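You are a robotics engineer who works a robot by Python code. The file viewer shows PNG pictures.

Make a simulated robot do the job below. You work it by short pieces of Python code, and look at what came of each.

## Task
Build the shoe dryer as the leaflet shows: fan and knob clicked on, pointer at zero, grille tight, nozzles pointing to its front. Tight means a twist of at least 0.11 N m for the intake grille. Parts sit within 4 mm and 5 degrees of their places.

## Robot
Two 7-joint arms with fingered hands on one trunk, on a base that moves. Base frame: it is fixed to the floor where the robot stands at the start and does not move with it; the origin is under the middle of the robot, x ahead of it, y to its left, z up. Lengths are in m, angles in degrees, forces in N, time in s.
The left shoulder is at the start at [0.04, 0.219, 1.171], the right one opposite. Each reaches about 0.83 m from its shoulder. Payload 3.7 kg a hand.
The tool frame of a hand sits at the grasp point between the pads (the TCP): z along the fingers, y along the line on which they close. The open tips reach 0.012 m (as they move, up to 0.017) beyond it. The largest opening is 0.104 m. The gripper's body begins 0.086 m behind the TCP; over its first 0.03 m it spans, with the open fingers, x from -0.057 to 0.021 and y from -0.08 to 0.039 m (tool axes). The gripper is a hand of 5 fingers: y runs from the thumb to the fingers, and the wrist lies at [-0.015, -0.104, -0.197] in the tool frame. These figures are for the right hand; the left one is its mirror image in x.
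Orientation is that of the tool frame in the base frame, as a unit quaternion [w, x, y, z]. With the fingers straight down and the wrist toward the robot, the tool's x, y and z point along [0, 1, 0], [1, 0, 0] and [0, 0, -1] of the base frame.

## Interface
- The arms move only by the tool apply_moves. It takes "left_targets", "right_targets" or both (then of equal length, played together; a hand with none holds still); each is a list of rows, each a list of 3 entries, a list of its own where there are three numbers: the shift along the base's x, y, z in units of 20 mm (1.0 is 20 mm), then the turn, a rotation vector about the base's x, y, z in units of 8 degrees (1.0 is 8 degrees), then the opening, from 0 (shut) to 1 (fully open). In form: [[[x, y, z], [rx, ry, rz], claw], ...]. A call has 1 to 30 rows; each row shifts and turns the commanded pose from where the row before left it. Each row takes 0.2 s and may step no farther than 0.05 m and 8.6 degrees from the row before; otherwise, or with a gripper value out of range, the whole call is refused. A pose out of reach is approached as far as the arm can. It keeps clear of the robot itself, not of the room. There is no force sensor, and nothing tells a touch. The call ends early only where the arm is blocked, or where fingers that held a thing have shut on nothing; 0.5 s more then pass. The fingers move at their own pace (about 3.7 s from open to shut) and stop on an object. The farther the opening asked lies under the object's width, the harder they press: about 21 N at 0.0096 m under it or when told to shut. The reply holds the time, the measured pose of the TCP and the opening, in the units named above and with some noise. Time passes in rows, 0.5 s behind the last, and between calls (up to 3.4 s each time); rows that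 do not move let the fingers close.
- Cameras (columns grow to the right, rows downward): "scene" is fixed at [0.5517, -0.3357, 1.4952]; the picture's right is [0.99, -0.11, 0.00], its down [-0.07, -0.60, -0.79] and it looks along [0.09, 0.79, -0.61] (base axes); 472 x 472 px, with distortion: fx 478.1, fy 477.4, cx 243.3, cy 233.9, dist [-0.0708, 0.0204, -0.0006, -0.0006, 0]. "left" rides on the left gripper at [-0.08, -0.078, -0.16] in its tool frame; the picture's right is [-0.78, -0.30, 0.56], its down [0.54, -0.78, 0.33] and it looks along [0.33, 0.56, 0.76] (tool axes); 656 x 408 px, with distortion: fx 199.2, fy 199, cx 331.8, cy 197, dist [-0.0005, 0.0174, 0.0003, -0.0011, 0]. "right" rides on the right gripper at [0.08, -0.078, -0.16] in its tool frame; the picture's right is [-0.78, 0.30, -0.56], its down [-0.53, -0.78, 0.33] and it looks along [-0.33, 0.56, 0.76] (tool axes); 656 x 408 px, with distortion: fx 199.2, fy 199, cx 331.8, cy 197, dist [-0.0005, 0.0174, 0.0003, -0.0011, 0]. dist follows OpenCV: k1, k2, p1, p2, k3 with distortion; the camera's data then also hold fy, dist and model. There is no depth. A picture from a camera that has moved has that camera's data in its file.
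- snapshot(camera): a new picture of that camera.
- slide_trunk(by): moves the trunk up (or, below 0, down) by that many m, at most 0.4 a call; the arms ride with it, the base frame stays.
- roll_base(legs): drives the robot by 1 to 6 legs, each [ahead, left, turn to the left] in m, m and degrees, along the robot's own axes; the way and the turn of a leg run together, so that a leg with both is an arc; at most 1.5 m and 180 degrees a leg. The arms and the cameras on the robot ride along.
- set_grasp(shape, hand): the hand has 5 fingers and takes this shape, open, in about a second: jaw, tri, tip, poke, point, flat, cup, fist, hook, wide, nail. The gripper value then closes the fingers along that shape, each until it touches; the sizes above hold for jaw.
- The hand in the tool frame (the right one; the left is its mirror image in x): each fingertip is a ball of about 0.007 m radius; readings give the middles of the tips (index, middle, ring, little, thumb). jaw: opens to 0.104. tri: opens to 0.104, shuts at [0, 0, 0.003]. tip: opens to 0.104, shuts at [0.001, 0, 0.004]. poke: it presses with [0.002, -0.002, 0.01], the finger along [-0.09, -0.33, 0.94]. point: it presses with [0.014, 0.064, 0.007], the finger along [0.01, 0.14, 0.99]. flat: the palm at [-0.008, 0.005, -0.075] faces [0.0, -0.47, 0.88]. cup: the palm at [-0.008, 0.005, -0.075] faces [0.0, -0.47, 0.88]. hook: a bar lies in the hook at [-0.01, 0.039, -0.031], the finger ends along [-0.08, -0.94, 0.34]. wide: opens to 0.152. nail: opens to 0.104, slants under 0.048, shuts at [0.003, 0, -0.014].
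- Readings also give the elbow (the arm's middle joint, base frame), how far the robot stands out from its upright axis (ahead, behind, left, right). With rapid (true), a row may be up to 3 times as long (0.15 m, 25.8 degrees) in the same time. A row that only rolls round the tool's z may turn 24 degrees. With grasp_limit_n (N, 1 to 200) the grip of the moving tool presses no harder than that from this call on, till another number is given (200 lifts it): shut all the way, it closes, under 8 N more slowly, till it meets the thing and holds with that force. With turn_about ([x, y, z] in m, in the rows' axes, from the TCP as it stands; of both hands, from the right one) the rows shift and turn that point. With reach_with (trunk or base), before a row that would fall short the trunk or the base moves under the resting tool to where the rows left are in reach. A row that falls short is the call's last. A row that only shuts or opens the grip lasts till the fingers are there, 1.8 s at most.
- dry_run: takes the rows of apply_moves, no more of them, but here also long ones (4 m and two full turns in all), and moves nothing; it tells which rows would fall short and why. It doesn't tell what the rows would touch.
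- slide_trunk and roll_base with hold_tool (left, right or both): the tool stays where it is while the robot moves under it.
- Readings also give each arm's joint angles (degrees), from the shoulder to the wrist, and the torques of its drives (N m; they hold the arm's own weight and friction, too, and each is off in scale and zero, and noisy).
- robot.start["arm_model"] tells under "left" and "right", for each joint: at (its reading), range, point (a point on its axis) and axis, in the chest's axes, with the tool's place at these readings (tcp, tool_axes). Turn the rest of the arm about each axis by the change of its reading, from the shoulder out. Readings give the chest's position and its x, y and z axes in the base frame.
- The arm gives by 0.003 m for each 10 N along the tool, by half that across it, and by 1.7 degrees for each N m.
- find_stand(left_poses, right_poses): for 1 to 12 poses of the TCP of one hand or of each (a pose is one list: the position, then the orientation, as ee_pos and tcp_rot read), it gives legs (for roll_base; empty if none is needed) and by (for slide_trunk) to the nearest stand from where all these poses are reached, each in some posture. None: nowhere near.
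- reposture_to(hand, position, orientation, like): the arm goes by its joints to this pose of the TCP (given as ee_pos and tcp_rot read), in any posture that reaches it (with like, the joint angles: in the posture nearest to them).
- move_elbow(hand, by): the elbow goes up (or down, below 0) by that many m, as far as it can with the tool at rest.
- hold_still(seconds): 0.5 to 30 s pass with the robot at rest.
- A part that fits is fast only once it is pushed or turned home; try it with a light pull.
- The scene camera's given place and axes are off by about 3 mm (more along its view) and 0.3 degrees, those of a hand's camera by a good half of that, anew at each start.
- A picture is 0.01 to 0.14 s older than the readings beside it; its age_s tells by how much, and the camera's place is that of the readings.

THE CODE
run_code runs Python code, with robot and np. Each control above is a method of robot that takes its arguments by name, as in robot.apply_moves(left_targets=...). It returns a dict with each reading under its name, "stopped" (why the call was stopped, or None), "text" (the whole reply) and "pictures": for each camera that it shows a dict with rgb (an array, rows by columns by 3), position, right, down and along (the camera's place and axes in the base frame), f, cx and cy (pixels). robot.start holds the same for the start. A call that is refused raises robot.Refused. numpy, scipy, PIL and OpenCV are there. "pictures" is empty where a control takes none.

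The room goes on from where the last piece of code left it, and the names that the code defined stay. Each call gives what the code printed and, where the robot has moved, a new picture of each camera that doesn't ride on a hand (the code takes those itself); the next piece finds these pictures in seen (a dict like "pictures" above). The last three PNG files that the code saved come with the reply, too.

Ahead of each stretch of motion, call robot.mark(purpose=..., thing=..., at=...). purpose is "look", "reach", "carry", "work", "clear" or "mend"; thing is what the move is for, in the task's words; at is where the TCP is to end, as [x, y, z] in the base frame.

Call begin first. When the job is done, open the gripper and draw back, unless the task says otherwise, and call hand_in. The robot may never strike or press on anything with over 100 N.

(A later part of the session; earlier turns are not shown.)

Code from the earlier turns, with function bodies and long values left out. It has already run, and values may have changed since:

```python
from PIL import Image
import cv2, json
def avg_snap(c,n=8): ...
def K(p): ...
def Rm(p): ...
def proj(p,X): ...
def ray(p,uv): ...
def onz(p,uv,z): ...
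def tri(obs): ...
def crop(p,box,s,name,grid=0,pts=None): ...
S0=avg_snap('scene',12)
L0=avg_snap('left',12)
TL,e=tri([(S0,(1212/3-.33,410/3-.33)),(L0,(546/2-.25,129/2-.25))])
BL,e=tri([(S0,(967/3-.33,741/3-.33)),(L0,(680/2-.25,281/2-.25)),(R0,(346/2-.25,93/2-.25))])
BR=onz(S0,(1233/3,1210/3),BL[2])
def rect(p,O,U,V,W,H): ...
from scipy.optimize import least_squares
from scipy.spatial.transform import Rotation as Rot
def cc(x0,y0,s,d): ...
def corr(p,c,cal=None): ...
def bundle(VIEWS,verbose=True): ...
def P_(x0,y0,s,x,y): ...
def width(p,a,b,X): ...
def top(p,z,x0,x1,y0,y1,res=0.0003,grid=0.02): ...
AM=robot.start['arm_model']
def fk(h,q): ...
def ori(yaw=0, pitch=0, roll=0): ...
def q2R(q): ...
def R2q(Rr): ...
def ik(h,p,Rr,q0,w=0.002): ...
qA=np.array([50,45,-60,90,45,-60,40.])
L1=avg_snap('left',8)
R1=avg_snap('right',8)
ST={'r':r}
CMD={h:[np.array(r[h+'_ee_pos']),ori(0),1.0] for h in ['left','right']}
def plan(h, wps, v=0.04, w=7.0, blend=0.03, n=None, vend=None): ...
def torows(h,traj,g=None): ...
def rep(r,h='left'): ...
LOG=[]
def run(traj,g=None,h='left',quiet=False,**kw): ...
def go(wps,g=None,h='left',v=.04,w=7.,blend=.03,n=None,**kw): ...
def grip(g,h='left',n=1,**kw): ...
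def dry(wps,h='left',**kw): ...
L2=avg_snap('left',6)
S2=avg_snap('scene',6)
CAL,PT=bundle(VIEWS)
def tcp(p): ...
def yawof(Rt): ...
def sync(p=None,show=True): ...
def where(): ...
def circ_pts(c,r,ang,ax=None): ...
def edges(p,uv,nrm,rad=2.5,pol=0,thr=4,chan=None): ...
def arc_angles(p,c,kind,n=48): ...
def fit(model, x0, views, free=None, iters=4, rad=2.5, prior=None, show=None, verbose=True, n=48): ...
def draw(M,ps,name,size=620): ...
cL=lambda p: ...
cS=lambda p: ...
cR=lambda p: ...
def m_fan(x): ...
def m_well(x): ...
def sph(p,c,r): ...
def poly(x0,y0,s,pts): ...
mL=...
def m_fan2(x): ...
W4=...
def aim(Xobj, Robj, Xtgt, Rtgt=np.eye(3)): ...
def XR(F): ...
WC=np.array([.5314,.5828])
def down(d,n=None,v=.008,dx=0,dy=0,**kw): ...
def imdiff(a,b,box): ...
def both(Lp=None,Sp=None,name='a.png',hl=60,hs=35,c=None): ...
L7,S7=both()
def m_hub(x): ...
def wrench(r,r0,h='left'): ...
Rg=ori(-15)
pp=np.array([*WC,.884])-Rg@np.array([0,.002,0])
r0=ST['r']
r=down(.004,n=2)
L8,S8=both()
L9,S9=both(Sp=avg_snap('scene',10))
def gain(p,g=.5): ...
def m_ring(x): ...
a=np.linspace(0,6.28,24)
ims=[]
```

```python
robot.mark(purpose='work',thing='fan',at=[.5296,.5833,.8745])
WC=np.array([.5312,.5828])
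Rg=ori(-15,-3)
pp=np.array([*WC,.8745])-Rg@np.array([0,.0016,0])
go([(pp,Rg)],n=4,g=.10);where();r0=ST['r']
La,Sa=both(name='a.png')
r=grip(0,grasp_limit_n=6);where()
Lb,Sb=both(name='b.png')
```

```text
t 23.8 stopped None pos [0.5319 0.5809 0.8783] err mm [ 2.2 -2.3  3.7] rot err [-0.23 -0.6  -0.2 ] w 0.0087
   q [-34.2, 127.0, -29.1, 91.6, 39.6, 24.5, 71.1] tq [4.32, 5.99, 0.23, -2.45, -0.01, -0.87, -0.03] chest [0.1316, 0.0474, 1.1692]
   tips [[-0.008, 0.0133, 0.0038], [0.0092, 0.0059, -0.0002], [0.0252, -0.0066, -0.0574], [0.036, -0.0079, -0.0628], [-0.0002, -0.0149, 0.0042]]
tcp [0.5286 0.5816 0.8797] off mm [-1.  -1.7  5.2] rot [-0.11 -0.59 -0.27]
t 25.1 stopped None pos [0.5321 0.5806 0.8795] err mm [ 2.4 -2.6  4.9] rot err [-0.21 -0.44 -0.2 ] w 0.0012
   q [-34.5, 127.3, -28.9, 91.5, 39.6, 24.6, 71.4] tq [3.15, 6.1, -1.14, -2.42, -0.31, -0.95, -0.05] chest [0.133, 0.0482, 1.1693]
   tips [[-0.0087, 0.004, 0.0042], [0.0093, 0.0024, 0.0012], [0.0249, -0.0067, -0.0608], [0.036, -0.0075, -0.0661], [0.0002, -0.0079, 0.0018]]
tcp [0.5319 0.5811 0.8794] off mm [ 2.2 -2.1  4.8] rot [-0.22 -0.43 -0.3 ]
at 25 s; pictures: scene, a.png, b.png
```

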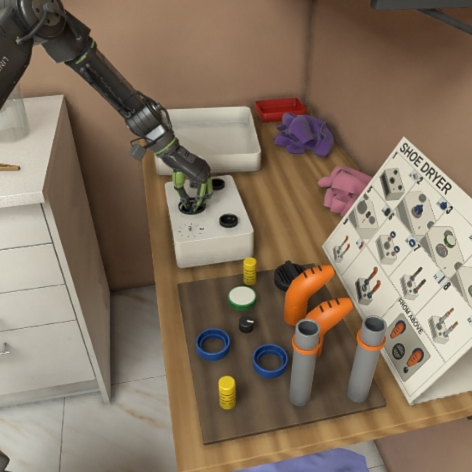

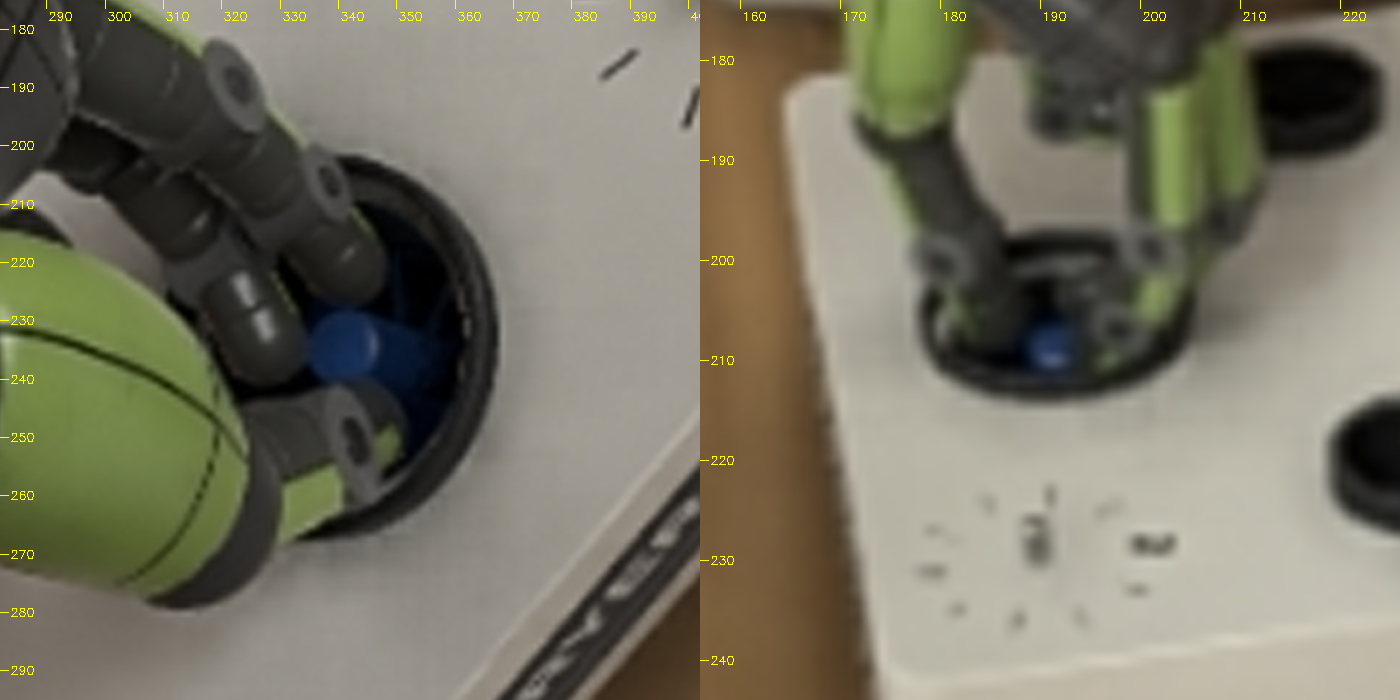

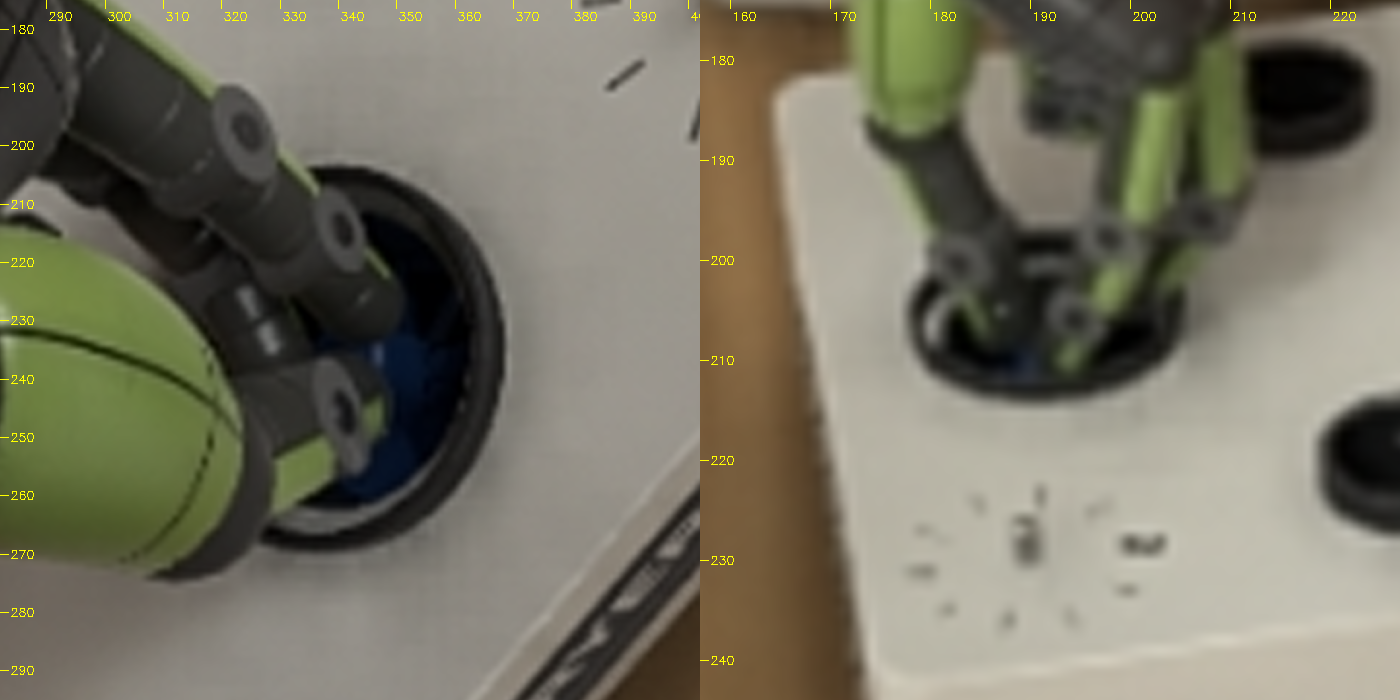

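```python
rfree=[l[1] for l in LOG][-3]
print(wrench(ST['r'],rfree))
robot.mark(purpose='work',thing='fan',at=[.531,.583,.869])
r=down(.0055,dx=.0012,n=3);where();print(wrench(r,rfree))
Lc,Sc=both(name='a.png')
```

```text
[  0.7   1.9 -16.7]
t 25.9 stopped None pos [0.5326 0.5804 0.8793] err mm [ 1.7 -2.8 10.2] rot err [-0.05 -0.46 -0.28] w 0.0019
   q [-35.1, 127.2, -28.4, 91.1, 39.6, 24.6, 71.5] tq [-0.02, 3.3, -1.22, -1.87, -0.49, -1.3, -0.06] chest [0.1309, 0.0469, 1.1705]
   tips [[-0.0087, 0.004, 0.0042], [0.009, 0.0029, -0.0006], [0.0248, -0.0063, -0.0643], [0.0366, -0.0059, -0.0686], [-0.0005, -0.0062, 0.0016]]
tcp [0.5325 0.5806 0.88  ] off mm [ 1.7 -2.7 10.9] rot [-0.09 -0.65 -0.31]
[  5.2   1.5 -28.5]
at 26 s; pictures: scene, a.png
```

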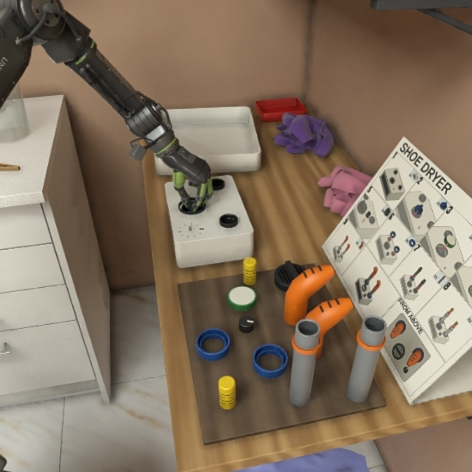

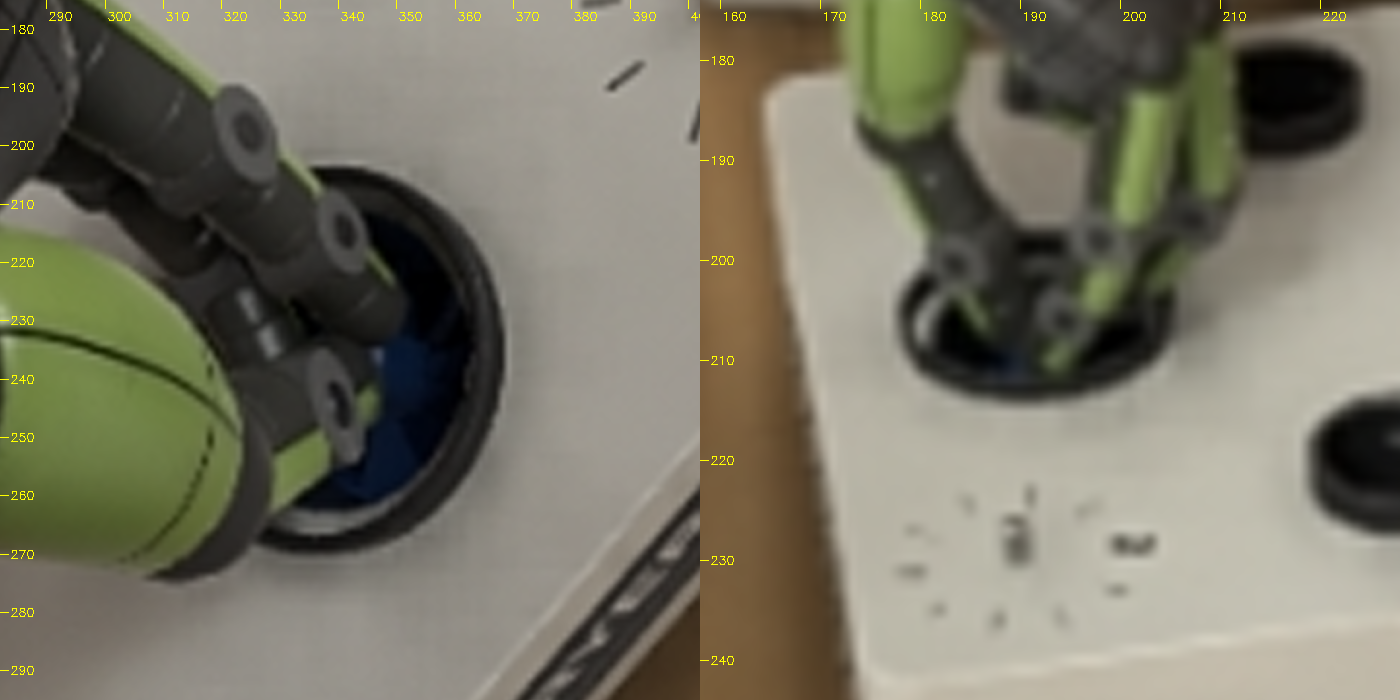

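```python
ims=[]
for nm,Lp,Sp in [('8',L8,S8),('a',La,Sa),('c',Lc,Sc)]:
    ims.append(crop(gain(Sp,.8),(172,180,218,218),10,None,5))
Image.fromarray(np.vstack([np.hstack(ims),np.hstack([crop(gain(p,.6),(290,190,382,282),5,None,10) for p in [L8,La,Lc]])])).save('a.png')
def onplane(p,uv,P,n):
    d=ray(p,uv);return p['position']+d*((P-p['position'])@n)/(d@n)
for nm,Lp,uv in [('8',L8,(203.3,193.3)),('a',La,(207.5,195)),('c',Lc,(207,195.7)),('2',L2,P_(165,235,14,879,480))]:
    P,Rt=tcp(Lp);X=onplane(cS(S0),uv,P+Rt[:,0]*.001,Rt[:,0]);print(nm,'PIP tool',Rt.T@(X-P),'well centre in tool',Rt.T@(np.array([*WC,.882])-P))
```

```text
8 PIP tool [ 0.001   0.0364 -0.0368] well centre in tool [ 0.001   0.0072 -0.0045]
a PIP tool [ 0.001   0.0398 -0.0335] well centre in tool [ 0.0019  0.0021 -0.0024]
c PIP tool [ 0.001   0.0346 -0.031 ] well centre in tool [ 0.0018 -0.002  -0.002 ]
2 PIP tool [ 0.001   0.0483 -0.0333] well centre in tool [ 0.2522 -0.0819  0.0065]
at 26 s; pictures: a.png
```

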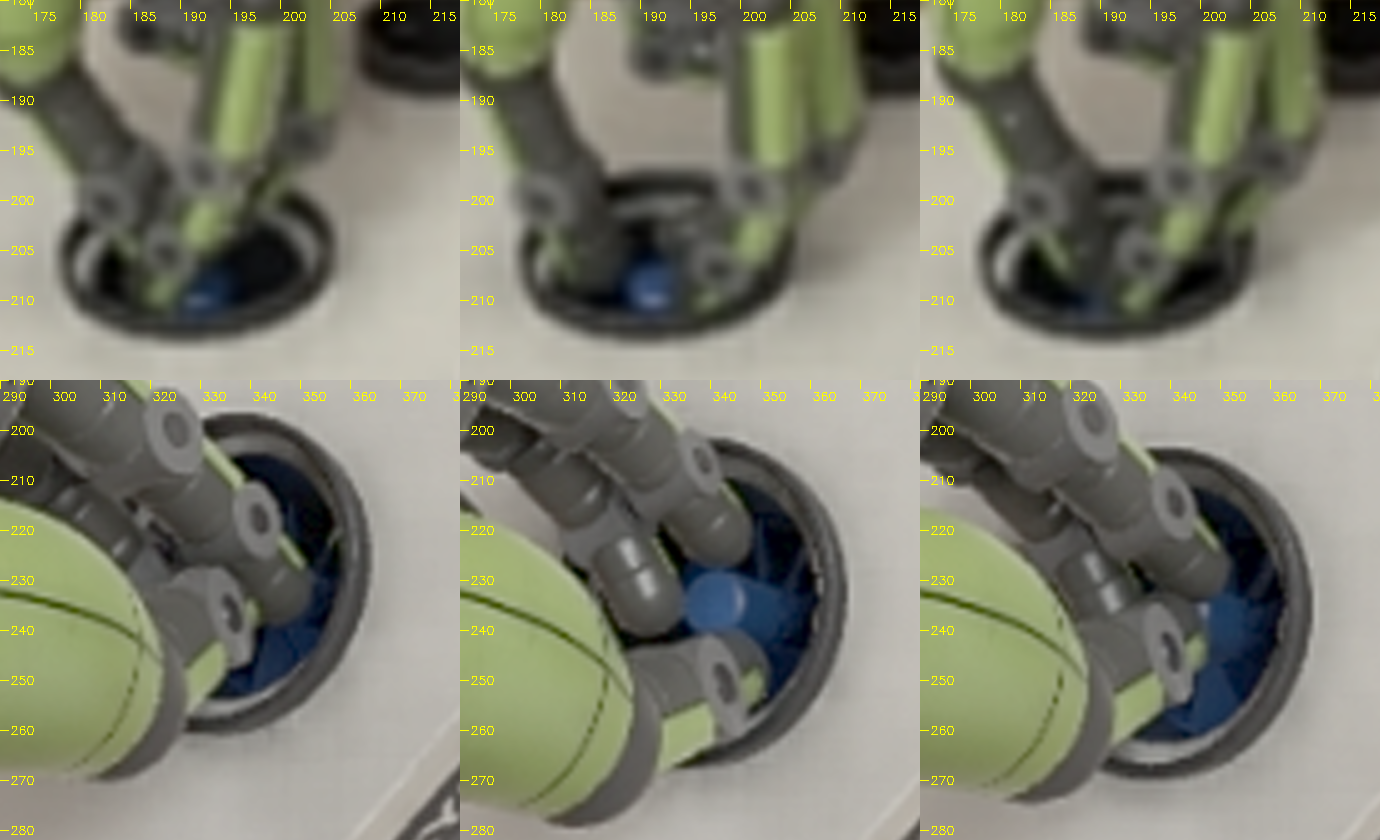

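```python
robot.mark(purpose='work',thing='fan',at=[.5336,.5842,.871])
Rg=ori(-15,8)
tipo=np.array([-.002,-.001,.003])
pp=np.array([*WC,.8778])-Rg@tipo
go([(pp+[0,0,.024],Rg)],n=4)
r=robot.set_grasp(shape='poke',hand='left');rep(r);CMD['left'][2]=1.0;where()
Ld,Sd=both(name='a.png')
fit(m_ring,W4,[(cL(Ld),mL)],free=['x','y'],rad=1.5)
fit(m_hub,dict(x=WC[0],y=WC[1],z=.871),[(cL(Ld),None)],free=['x','y'])
fit(lambda x:m_hub(x)[:1],dict(x=WC[0],y=WC[1],z=.871),[(cS(Sd),None)],free=['x','y'])
```

```text
t 27.2 stopped None pos [0.531  0.5847 0.9019] err mm [-1.3  0.1 -3. ] rot err [-0.15  0.08 -0.17] w 0.0008
   q [-17.8, 119.4, -37.0, 94.7, 40.6, 24.6, 62.7] tq [5.6, 12.29, 4.06, -3.99, 0.27, 0.21, 0.08] chest [0.1324, 0.05, 1.1695]
   tips [[-0.009, 0.0039, 0.0034], [0.0091, 0.0037, 0.0025], [0.0251, -0.0044, -0.0664], [0.0366, -0.0059, -0.0686], [-0.0006, -0.0057, 0.0022]]
t 28.8 stopped None pos [0.5309 0.5848 0.9019] err mm [-1.4  0.2 -3. ] rot err [-0.15  0.08 -0.17] w 0.0
   q [-17.8, 119.4, -36.9, 94.7, 40.5, 24.6, 62.7] tq [6.7, 12.21, 3.55, -3.49, 0.45, 0.19, 0.05] chest [0.1324, 0.05, 1.1695]
   tips [[-0.0001, 0.0129, 0.0058], [0.009, -0.0045, -0.0456], [0.0248, -0.0068, -0.0507], [0.0373, -0.0077, -0.0571], [-0.0361, 0.0392, -0.0295]]
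tcp [0.5306 0.585  0.9036] off mm [-1.7  0.5 -1.3] rot [-0.22  0.07 -0.06]
{'x': 0.5308, 'y': 0.5821} med res 0.12 n 28
{'x': 0.5312, 'y': 0.5822} med res 0.26 n 33
{'x': 0.5309, 'y': 0.583} med res 0.13 n 23
at 29 s; pictures: scene, a.png
```

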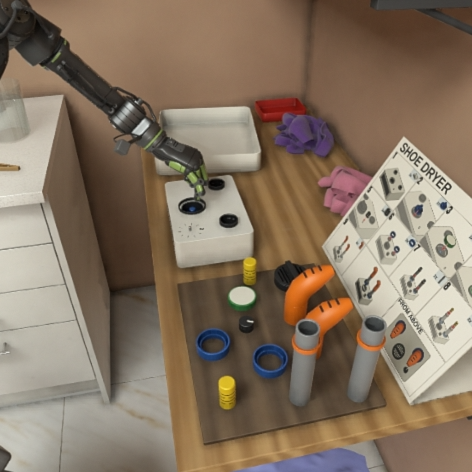

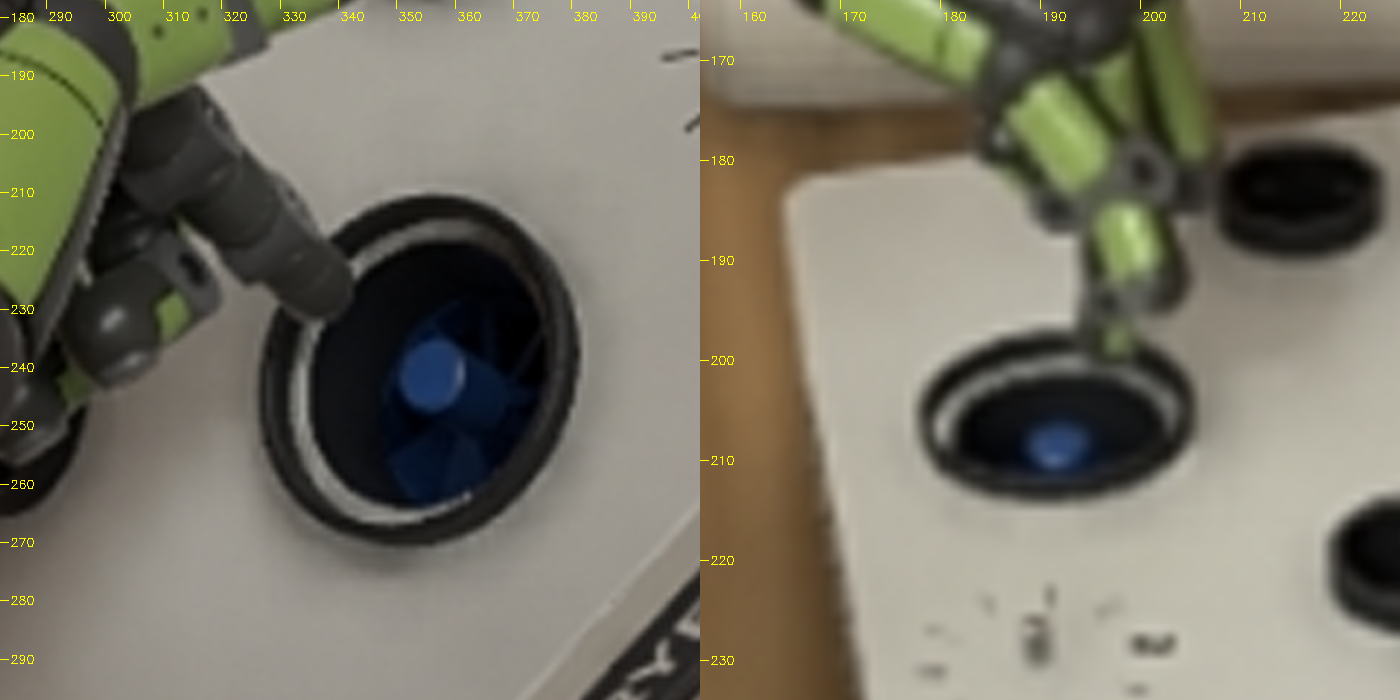

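```python
Rg=CMD['left'][1]
tipo=np.array(ST['r']['left_fingertips'][0])
off=np.array([-.0012,.0004,-.0015])
r0=go([(np.array([*WC,.881])-Rg@tipo-off,Rg)],n=3,grasp_limit_n=200);P,Rt=where()
t=P+Rt@np.array(r0['left_fingertips'][0]);print('tip',t)
if np.linalg.norm(t[:2]-WC)<.003:
    r=down(t[2]-.878+.011,n=4);P,Rt=where();print(wrench(r,r0),'tip',P+Rt@np.array(r['left_fingertips'][0]))
Le,Se=both(name='a.png')
```

```text
t 30.6 stopped None pos [0.5309 0.5923 0.883 ] err mm [ 0.4  0.1 -2.3] rot err [-0.15  0.08 -0.17] w 0.0
   q [-20.4, 116.3, -35.0, 92.0, 39.3, 24.6, 62.0] tq [6.59, 12.75, 3.75, -3.54, 0.34, 0.13, 0.06] chest [0.1324, 0.05, 1.1695]
   tips [[-0.0028, 0.001, 0.0016], [0.009, -0.0036, -0.0469], [0.025, -0.0072, -0.0553], [0.0367, -0.0094, -0.0611], [-0.0062, -0.0029, -0.0414]]
tcp [0.5292 0.593  0.8837] off mm [-1.4  0.8 -1.6] rot [-0.3   0.01 -0.07]
tip [0.5296 0.59   0.8823]
at 31 s; pictures: scene, a.png
```

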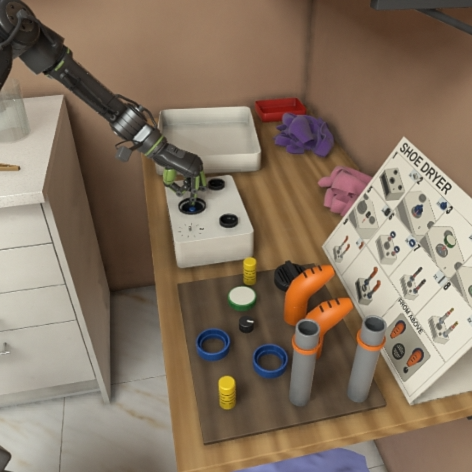

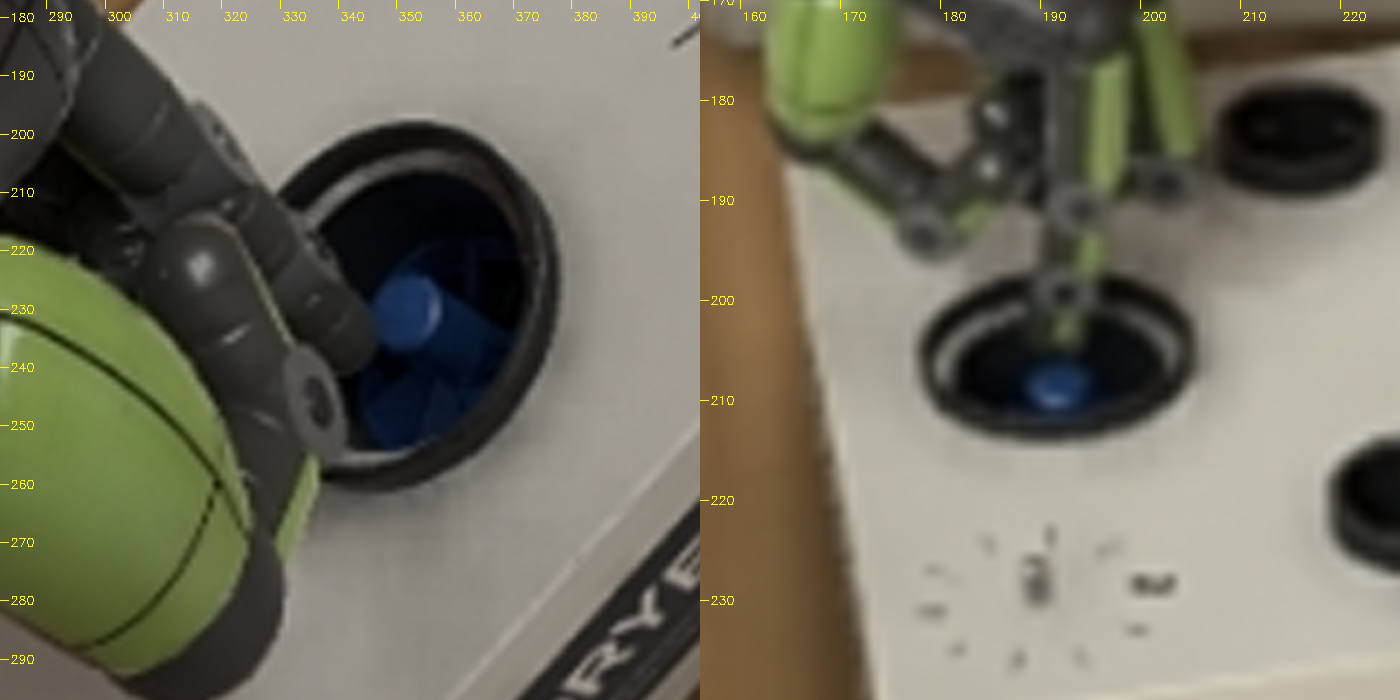

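```python
p0=CMD['left'][0]+[.0010,-.0066,0]
r=run([(p0+[0,.002,0],Rg),(p0+[0,0,-.001],Rg),(p0+[0,0,-.005],Rg),(p0+[0,0,-.010],Rg),(p0+[0,0,-.014],Rg),(p0+[0,0,-.016],Rg)])
P,Rt=where();print(wrench(r,r0),'tip',P+Rt@np.array(r['left_fingertips'][0]))
Le,Se=both(name='a.png')
```

```text
t 32.3 stopped None pos [0.5344 0.5843 0.8805] err mm [ 2.9 -1.3 11.2] rot err [-0.32 -0.64 -0.26] w 0.0
   q [-21.0, 114.8, -33.1, 92.3, 39.1, 23.0, 61.3] tq [0.16, 5.79, -1.83, -0.27, -0.6, -1.26, -0.15] chest [0.1307, 0.0477, 1.1702]
   tips [[-0.0027, -0.0029, 0.0018], [0.009, -0.0036, -0.0469], [0.025, -0.0072, -0.0553], [0.0367, -0.0094, -0.0611], [-0.0064, -0.0041, -0.0408]]
tcp [0.5335 0.585  0.8817] off mm [ 2.  -0.6 12.3] rot [-0.23 -0.75 -0.16]
[  2.7  -1.  -22.5] tip [0.5303 0.5831 0.8794]
at 32 s; pictures: scene, a.png
```

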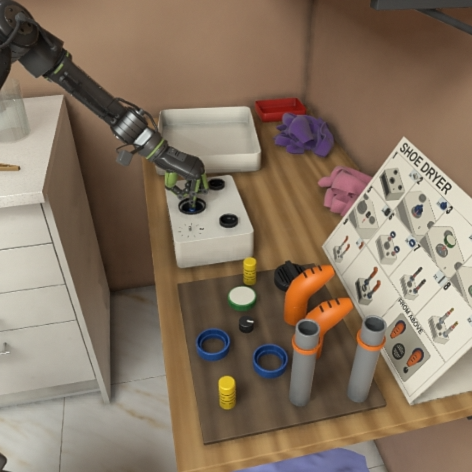

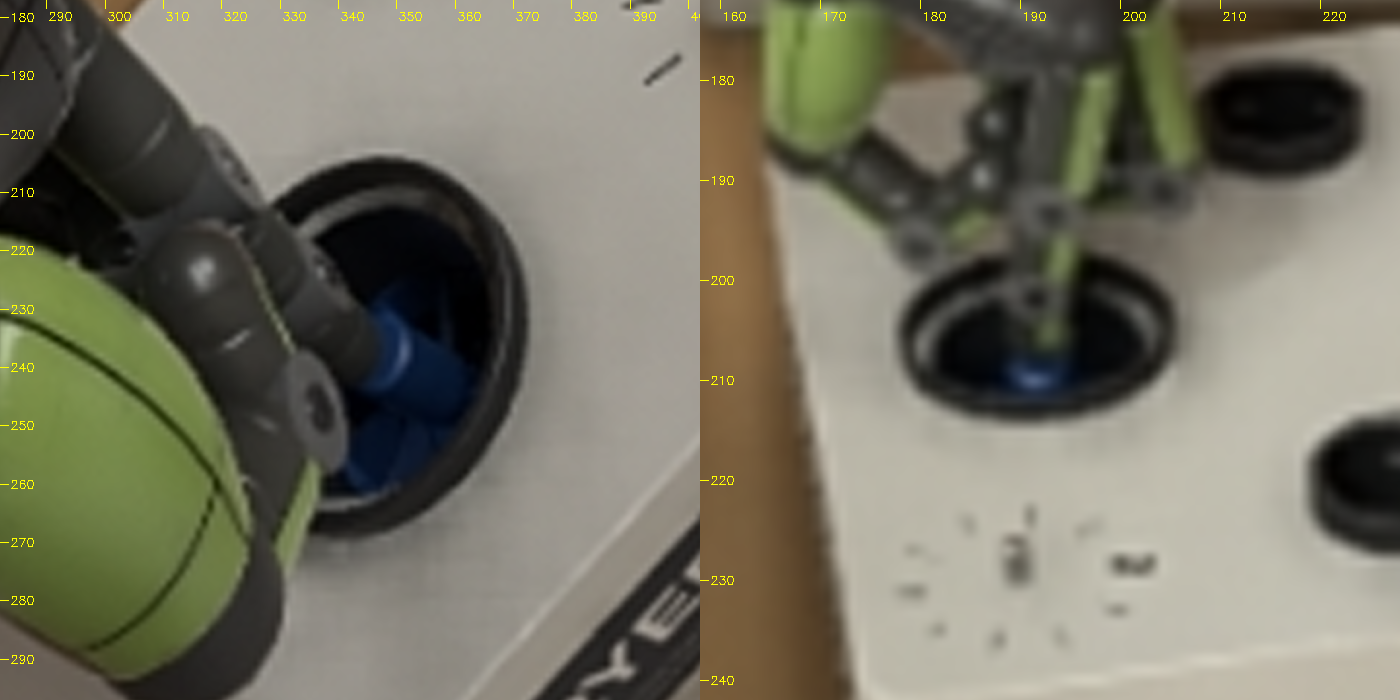

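```python
P_1,_,pts,axs=fk('left',r['left_joint angles'])
J=np.array([np.cross(a,P_1-p) for p,a in zip(pts,axs)]);dt=np.array(r['left_joint torques'])-r0['left_joint torques']
print(np.c_[J,dt,dt/J[:,2]]);print(r['chest axes'],r0['chest axes'])
fit(m_ring,W4,[(cL(Le),mL)],free=['x','y'],rad=1.5)
fit(lambda x:m_hub(x)[1:],dict(x=WC[0],y=WC[1],z=.871),[(cL(Le),None)],free=['z'])
fit(lambda x:m_hub(x)[1:],dict(x=WC[0],y=WC[1],z=.871),[(cL(Ld),None)],free=['z'])
Image.fromarray(np.hstack([crop(gain(p,.7),(182,200,202,216),17,None,5) for p in [S7,S9,Sd,Se]])).save('b.png')
GREEN=[-.6,.8,-.2]
def m_filt(x):
    c,ax=XR(x);e=ax[:,2]
    return [dict(c=c+e*x['h'],r=x['rw'],kind='all',pol=-1,ax=ax),dict(c=c+e*x['h2'],r=x['r'],kind='far',chan=GREEN,pol=-1,ax=ax),dict(c=c,r=x['r'],kind='near',chan=GREEN,pol=-1,ax=ax)]
mL2=[poly(290,170,8,[(0,0),(250,30),(390,215),(440,340),(400,385),(340,380),(330,420),(280,450),(215,420),(170,350),(0,350)])]
FI=fit(m_filt,dict(x=.6192,y=.3363,z=.8095,h=.015,h2=.014,r=.028,rw=.0255),[(cL(L2),mL2),(cS(Se),None),(cL(L1),None),(cR(R1),None),(cL(L0),None)],show=None)
draw(m_filt(FI),[cL(L2),cS(Se),cL(L1),cL(Ld)],'a.png')
print('y1',onz(cS(S2),P_(160,210,9,805,459),.8646))
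```

```text
[[  0.2905  -0.0008   0.3631  -6.43   -17.7068]
 [  0.1135   0.1409   0.2972  -6.96   -23.4153]
 [  0.3882  -0.1865   0.2817  -5.58   -19.8095]
 [ -0.1273  -0.4684  -0.1275   3.27   -25.6428]
 [  0.0728  -0.0105   0.0535  -0.94   -17.5594]
 [  0.0237  -0.2067   0.0729  -1.39   -19.0606]
 [  0.0009  -0.0368   0.0107  -0.21   -19.6904]]
[[1.0, -0.0014, 0.0011], [0.0014, 1.0, 0.0013], [-0.0011, -0.0013, 1.0]] [[1.0, -0.0015, -0.0007], [0.0015, 1.0, -0.0006], [0.0007, 0.0006, 1.0]]
{'x': 0.5303, 'y': 0.5824} med res 0.10 n 24
{'z': 0.871} med res 0.12 n 14
{'z': 0.871} med res 0.13 n 9
{'x': 0.6202, 'y': 0.3363, 'z': 0.8113, 'h': 0.0133, 'h2': 0.0151, 'r': 0.0281, 'rw': 0.0257} med res 0.15 n 408
y1 [0.6415 0.3902 0.8646]
at 32 s; pictures: b.png, a.png
```

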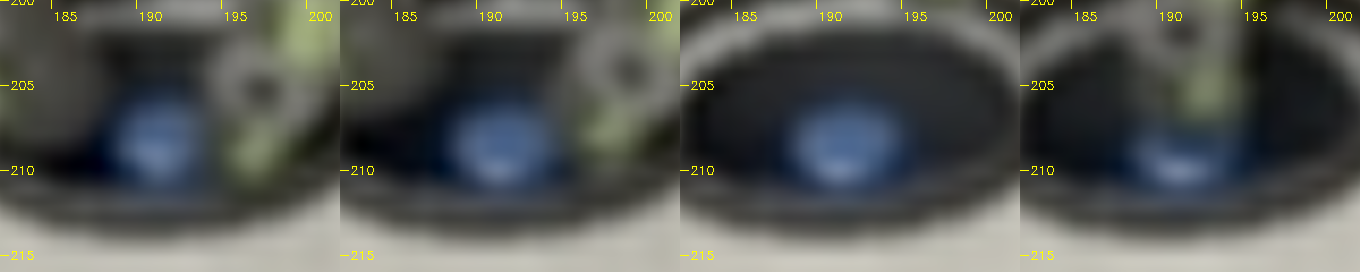

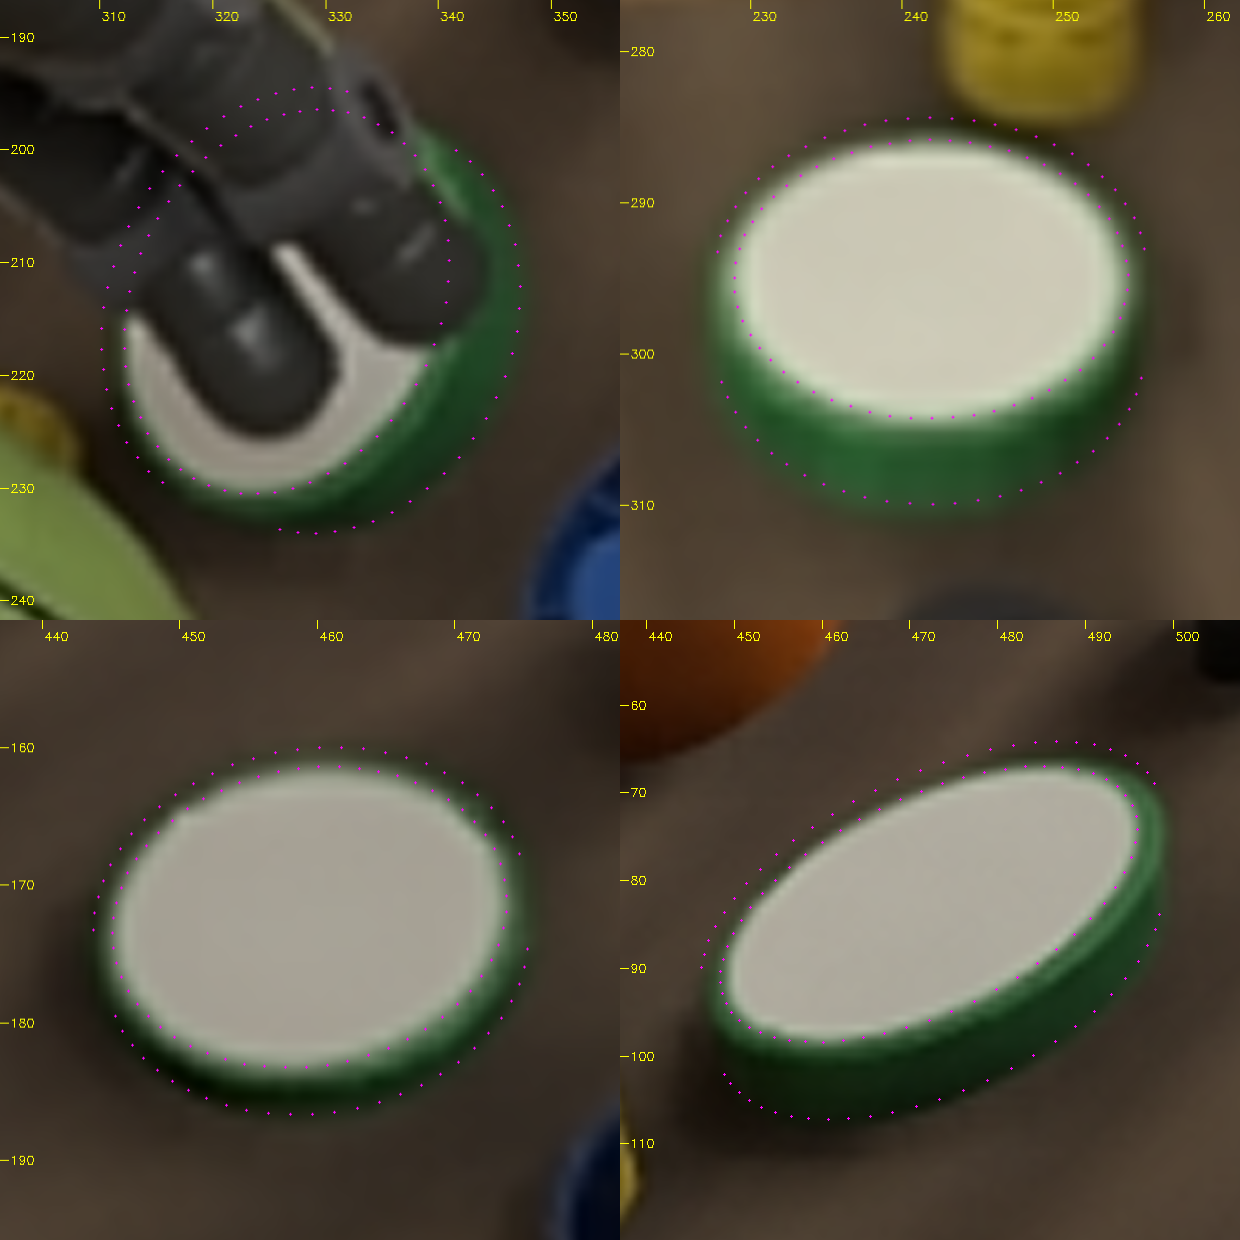

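```python
r=down(.006,n=2);P,Rt=where();print(wrench(r,r0),'tip',P+Rt@np.array(r['left_fingertips'][0]))
Lf=avg_snap('left',2)
robot.mark(purpose='clear',thing='fan',at=[.535,.57,.96])
go([(CMD['left'][0]+[0,0,.045],None),([.535,.57,.96],ori(-20))],v=.03)
Lg,Sg=both(name='a.png',c=np.array([*WC,.875]))
fit(m_ring,W4,[(cL(Lg),None)],free=['x','y'],rad=1.5)
fit(m_hub,dict(x=WC[0],y=WC[1],z=.871),[(cL(Lg),None)],free=['x','y'])
fit(lambda x:m_hub(x)[:1],dict(x=WC[0],y=WC[1],z=.871),[(cS(Sg),None)],free=['x','y'])
crop(Lg,(0,0,656,408),2,'b.png',50)
CH=np.array([.1325,.0505,1.17])
q0=np.array(ST['r']['left_joint angles'])
q1,e=ik('left',np.array([.61,.35,.94])-CH,ori(-55),qA);print(q1,e)
for t in np.linspace(0,1,9):
    P_1,R_1,pts,_=fk('left',q0+(q1-q0)*t);print(np.round(P_1+CH,3),np.round(R_1[:,2],2),np.round(pts[3]+CH,2))
```

```text
t 33.2 stopped None pos [0.5376 0.5837 0.8807] err mm [ 6.1 -1.9 17.4] rot err [-0.3  -1.04 -0.16] w 0.0
   q [-21.5, 114.4, -32.3, 91.9, 39.0, 23.0, 61.3] tq [-5.49, 2.99, -4.73, 1.26, -1.3, -1.5, -0.15] chest [0.1312, 0.0471, 1.169]
   tips [[-0.0026, -0.0036, 0.0006], [0.009, -0.0036, -0.0469], [0.025, -0.0072, -0.0553], [0.0367, -0.0094, -0.0611], [-0.0061, -0.0026, -0.0412]]
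tcp [0.5366 0.5847 0.8814] off mm [ 5.1 -0.9 18.1] rot [-0.26 -1.09 -0.15]
[ -0.4  -2.9 -31. ] tip [0.5326 0.5831 0.8803]
t 35.0 stopped None pos [0.5347 0.5693 0.9585] err mm [-0.3 -0.7 -1.5] rot err [-0.04  0.25  0.05] w 0.0
   q [-23.3, 136.0, -36.7, 95.0, 37.3, 33.5, 75.0] tq [7.49, 9.96, 1.83, -4.7, 0.38, -0.04, 0.11] chest [0.1331, 0.0494, 1.1696]
   tips [[-0.0022, 0.0012, 0.0028], [0.009, -0.0036, -0.0469], [0.025, -0.0072, -0.0553], [0.0367, -0.0094, -0.0611], [-0.0061, -0.0026, -0.0412]]
{'x': 0.5306, 'y': 0.5823} med res 0.19 n 44
{'x': 0.5304, 'y': 0.5825} med res 0.36 n 29
{'x': 0.5308, 'y': 0.5828} med res 0.14 n 23
[ 56.1456  67.2679 -52.784   97.9703  97.3871 -64.9108 -32.2546] 3.101505913004449e-06
[0.532 0.568 0.962] [ 0. -0. -1.] [0.27 0.5  1.37]
[0.551 0.616 0.969] [ 0.19  0.11 -0.98] [0.23 0.53 1.35]
[0.556 0.649 0.962] [ 0.25  0.2  -0.95] [0.19 0.55 1.31]
[0.558 0.658 0.94 ] [ 0.23  0.24 -0.94] [0.17 0.57 1.27]
[0.565 0.637 0.912] [ 0.17  0.22 -0.96] [0.17 0.58 1.22]
[0.58  0.587 0.891] [ 0.1   0.15 -0.98] [0.18 0.58 1.18]
[0.597 0.515 0.886] [ 0.04  0.08 -1.  ] [0.21 0.58 1.14]
[0.609 0.432 0.903] [ 0.    0.02 -1.  ] [0.25 0.57 1.12]
[0.61 0.35 0.94] [ 0.  0. -1.] [0.29 0.55 1.11]
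at 35 s; pictures: scene, a.png, b.png
```

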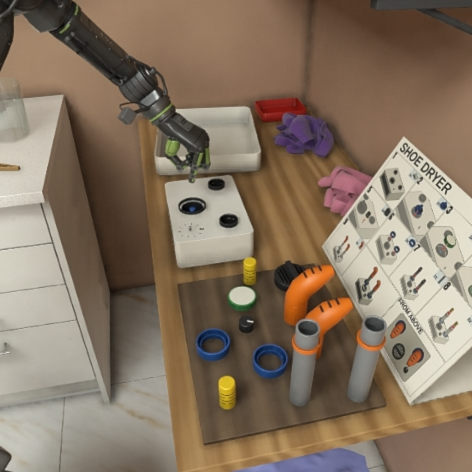

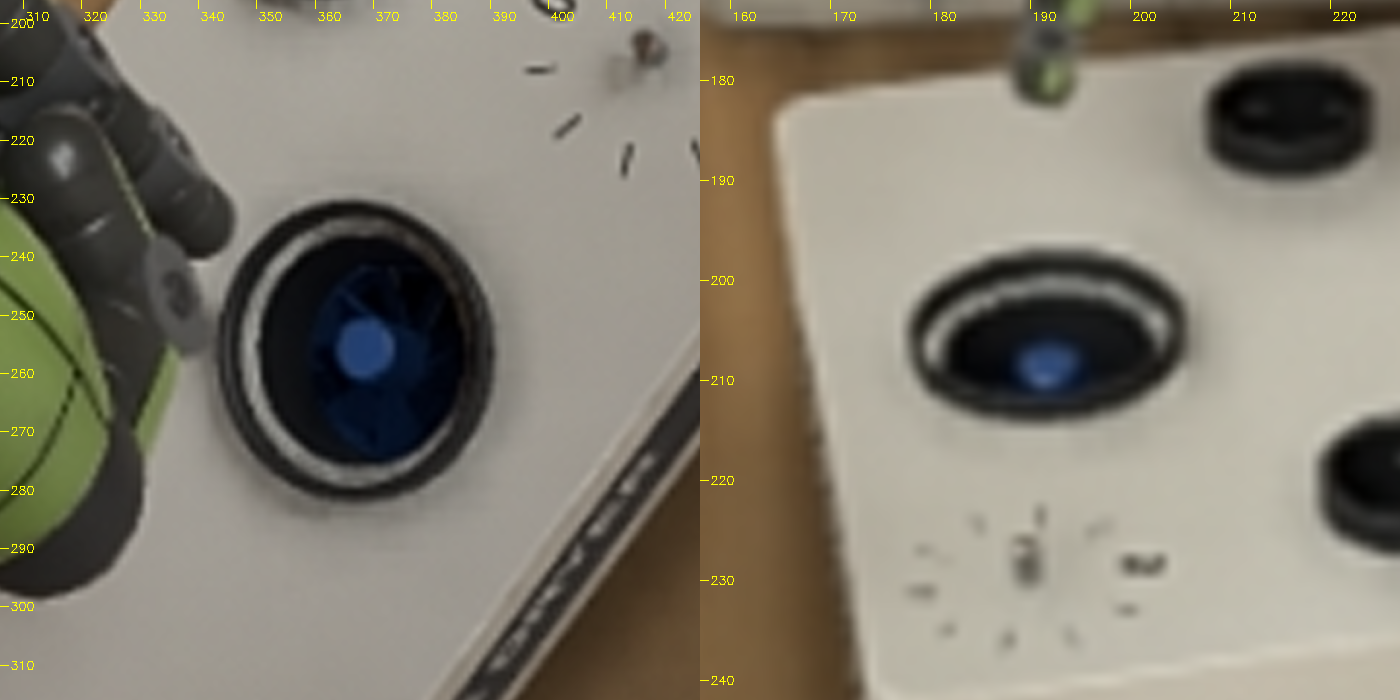

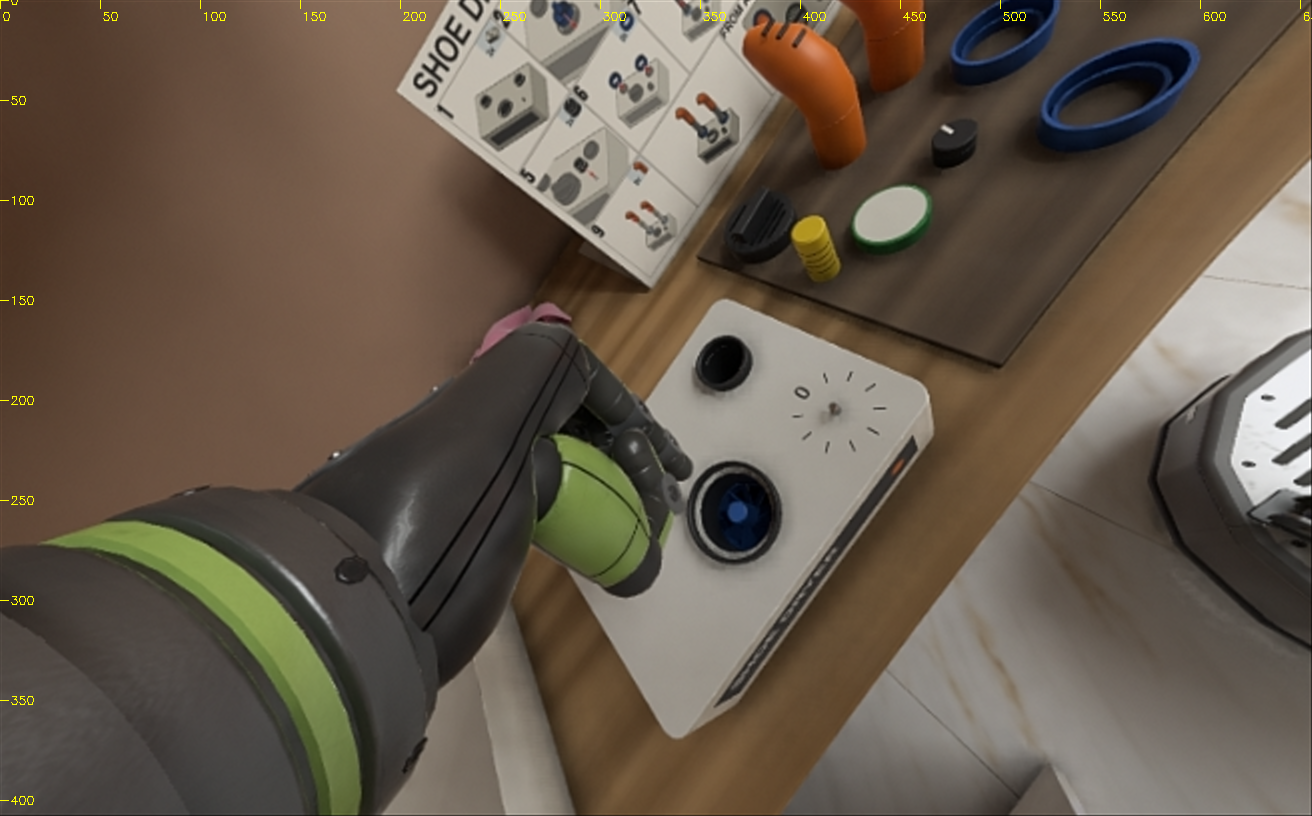

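```python
def ik2(p,Rr,q0,j1):
    rg=np.array(AM['left']['range'])
    def f(q):
        P,R_,_,_=fk('left',q)
        return np.r_[P-p,0.2*Rot.from_matrix(R_@Rr.T).as_rotvec(),1e-3*(q[0]-j1)]
    s=least_squares(f,q0,bounds=(rg[:,0]+2,rg[:,1]-2),x_scale=30,max_nfev=60)
    return s.x,np.linalg.norm(s.fun)
for pe in [(.60,.36,.96),(.60,.36,1.0),(.58,.42,1.0)]:
  for yw in [-25,-55]:
    for j1 in [30,45,60,75,90]:
        q1,e=ik2(np.array(pe)-CH,ori(yw),qA,j1)
        if e>1e-3: continue
        Ps=np.array([fk('left',q0+(q1-q0)*t)[0]+CH for t in np.linspace(0,1,21)])
        print(pe,yw,np.round(q1),'minz %.3f len %.3f'%(Ps[:,2].min(),np.linalg.norm(np.diff(Ps,axis=0),axis=1).sum()),'maxy %.3f'%Ps[:,1].max())
```

```text
(0.6, 0.36, 0.96) -25 [ 30.  59. -15. 112.  67. -79.   5.] minz 0.914 len 0.311 maxy 0.590
(0.6, 0.36, 0.96) -25 [ 45.  71. -39. 112.  74. -65.  10.] minz 0.919 len 0.324 maxy 0.607
(0.6, 0.36, 0.96) -25 [ 60.  75. -58. 112.  77. -59.  12.] minz 0.916 len 0.352 maxy 0.622
(0.6, 0.36, 0.96) -25 [ 75.  77. -76. 112.  79. -55.  13.] minz 0.911 len 0.385 maxy 0.635
(0.6, 0.36, 0.96) -25 [ 90.  77. -93. 112.  81. -51.  14.] minz 0.903 len 0.420 maxy 0.645
(0.6, 0.36, 0.96) -55 [ 45.  65. -34. 100.  94. -74. -31.] minz 0.905 len 0.408 maxy 0.644
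(0.6, 0.36, 0.96) -55 [ 60.  71. -55. 100. 101. -66. -33.] minz 0.901 len 0.445 maxy 0.661
(0.6, 0.36, 0.96) -55 [ 75.  73. -74. 100. 106. -60. -34.] minz 0.893 len 0.484 maxy 0.675
(0.6, 0.36, 0.96) -55 [ 90.  73. -93. 100. 110. -56. -36.] minz 0.883 len 0.522 maxy 0.685
(0.6, 0.36, 1.0) -25 [ 45.  68. -30. 112.  76. -75.   9.] minz 0.941 len 0.328 maxy 0.605
(0.6, 0.36, 1.0) -25 [ 60.  74. -50. 112.  80. -67.  11.] minz 0.942 len 0.350 maxy 0.621
(0.6, 0.36, 1.0) -25 [ 75.  76. -68. 112.  82. -62.  12.] minz 0.937 len 0.381 maxy 0.634
(0.6, 0.36, 1.0) -25 [ 90.  77. -85. 112.  85. -58.  12.] minz 0.929 len 0.415 maxy 0.646
(0.6, 0.36, 1.0) -55 [ 45.  59. -23.  99.  90. -86. -29.] minz 0.929 len 0.403 maxy 0.639
(0.6, 0.36, 1.0) -55 [ 60.  69. -47.  99. 100. -73. -30.] minz 0.927 len 0.438 maxy 0.659
(0.6, 0.36, 1.0) -55 [ 75.  72. -67.  99. 105. -67. -31.] minz 0.919 len 0.477 maxy 0.674
(0.6, 0.36, 1.0) -55 [ 90.  73. -85.  99. 110. -63. -33.] minz 0.908 len 0.516 maxy 0.685
(0.58, 0.42, 1.0) -25 [ 30.  76. -16. 110.  84. -70.  -1.] minz 0.962 len 0.264 maxy 0.602
(0.58, 0.42, 1.0) -25 [ 45.  82. -36. 110.  88. -64.  -0.] minz 0.962 len 0.285 maxy 0.622
(0.58, 0.42, 1.0) -25 [ 60.  84. -53. 110.  90. -61.  -0.] minz 0.961 len 0.316 maxy 0.639
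(0.58, 0.42, 1.0) -25 [ 75.  85. -69. 110.  91. -59.  -0.] minz 0.954 len 0.353 maxy 0.654
(0.58, 0.42, 1.0) -25 [ 90.  85. -85. 110.  92. -58.  -0.] minz 0.945 len 0.393 maxy 0.668
(0.58, 0.42, 1.0) -55 [ 45.  73. -29.  96. 103. -79. -39.] minz 0.946 len 0.384 maxy 0.665
(0.58, 0.42, 1.0) -55 [ 60.  77. -50.  96. 108. -73. -40.] minz 0.940 len 0.427 maxy 0.685
(0.58, 0.42, 1.0) -55 [ 75.  79. -68.  96. 112. -69. -42.] minz 0.931 len 0.469 maxy 0.700
(0.58, 0.42, 1.0) -55 [ 90.  80. -85.  96. 115. -66. -43.] minz 0.919 len 0.512 maxy 0.712
at 35 s; pictures: none, as the robot has not moved
```

```python
robot.mark(purpose='reach',thing='filter',at=[.620,.3363,.824])
pe=np.array([.60,.365,.99]);q1,e=ik2(pe-CH,ori(-20),qA,48)
r=robot.reposture_to(hand='left',position=[float(x) for x in pe],orientation=R2q(ori(-20)),like=[float(x) for x in q1])
CMD['left']=[pe.copy(),ori(-20),1.0];rep(r);where()
r=robot.set_grasp(shape='tri',hand='left');rep(r);where()
go([([.620,.3363,.90],ori(-55)),([.620,.3363,.862],ori(-55))],g=.66);where()
L10,S10=both(name='a.png',hl=80,hs=45)
crop(L10,(0,0,656,408),2,'b.png',50,pts=proj(cL(L10),np.array(list(PT.values()))))
```

```text
t 38.4 stopped None pos [0.601  0.3653 0.9903] err mm [1.  0.3 0.3] rot err [-0.07  0.09 -0.2 ] w 0.0
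   q [47.4, 70.9, -35.8, 114.2, 73.4, -71.4, 16.2] tq [8.64, 6.46, 6.59, 0.26, -0.11, 0.49, 0.07] chest [0.1333, 0.049, 1.1693]
   tips [[-0.0022, 0.0012, 0.0028], [0.009, -0.0036, -0.0469], [0.025, -0.0072, -0.0553], [0.0367, -0.0094, -0.0611], [-0.0061, -0.0026, -0.0412]]
tcp [0.6009 0.3656 0.9902] off mm [0.9 0.6 0.2] rot [-0.17  0.    0.03]
t 39.3 stopped None pos [0.6009 0.3656 0.9902] err mm [0.9 0.6 0.2] rot err [-0.07  0.09 -0.2 ] w 0.0963
   q [47.4, 70.9, -35.8, 114.2, 73.4, -71.4, 16.2] tq [9.27, 5.71, 6.66, -0.05, -0.08, 0.56, 0.09] chest [0.1333, 0.049, 1.1693]
   tips [[-0.008, 0.0522, 0.0052], [0.0088, 0.0561, 0.005], [0.025, -0.0072, -0.0553], [0.0362, -0.0078, -0.0616], [0.0001, -0.0558, 0.0026]]
tcp [0.6009 0.3658 0.9902] off mm [0.9 0.8 0.2] rot [-0.15  0.    0.05]
t 41.7 stopped None pos [0.6198 0.3366 0.8618] err mm [-0.2  0.3 -0.2] rot err [-0.22 -0.07  0.28] w 0.0689
   q [39.4, 58.7, -40.6, 94.2, 87.1, -63.2, -35.3] tq [10.59, 6.38, 6.45, 1.88, 0.35, 0.47, 0.1] chest [0.1336, 0.0489, 1.1693]
   tips [[-0.009, 0.0408, 0.0036], [0.0087, 0.0414, 0.0037], [0.0247, -0.0071, -0.0554], [0.0369, -0.009, -0.0609], [0.0, -0.0424, 0.0034]]
tcp [0.6204 0.337  0.8624] off mm [0.4 0.7 0.4] rot [-0.17 -0.05  0.16]
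at 42 s; pictures: scene, a.png, b.png
```

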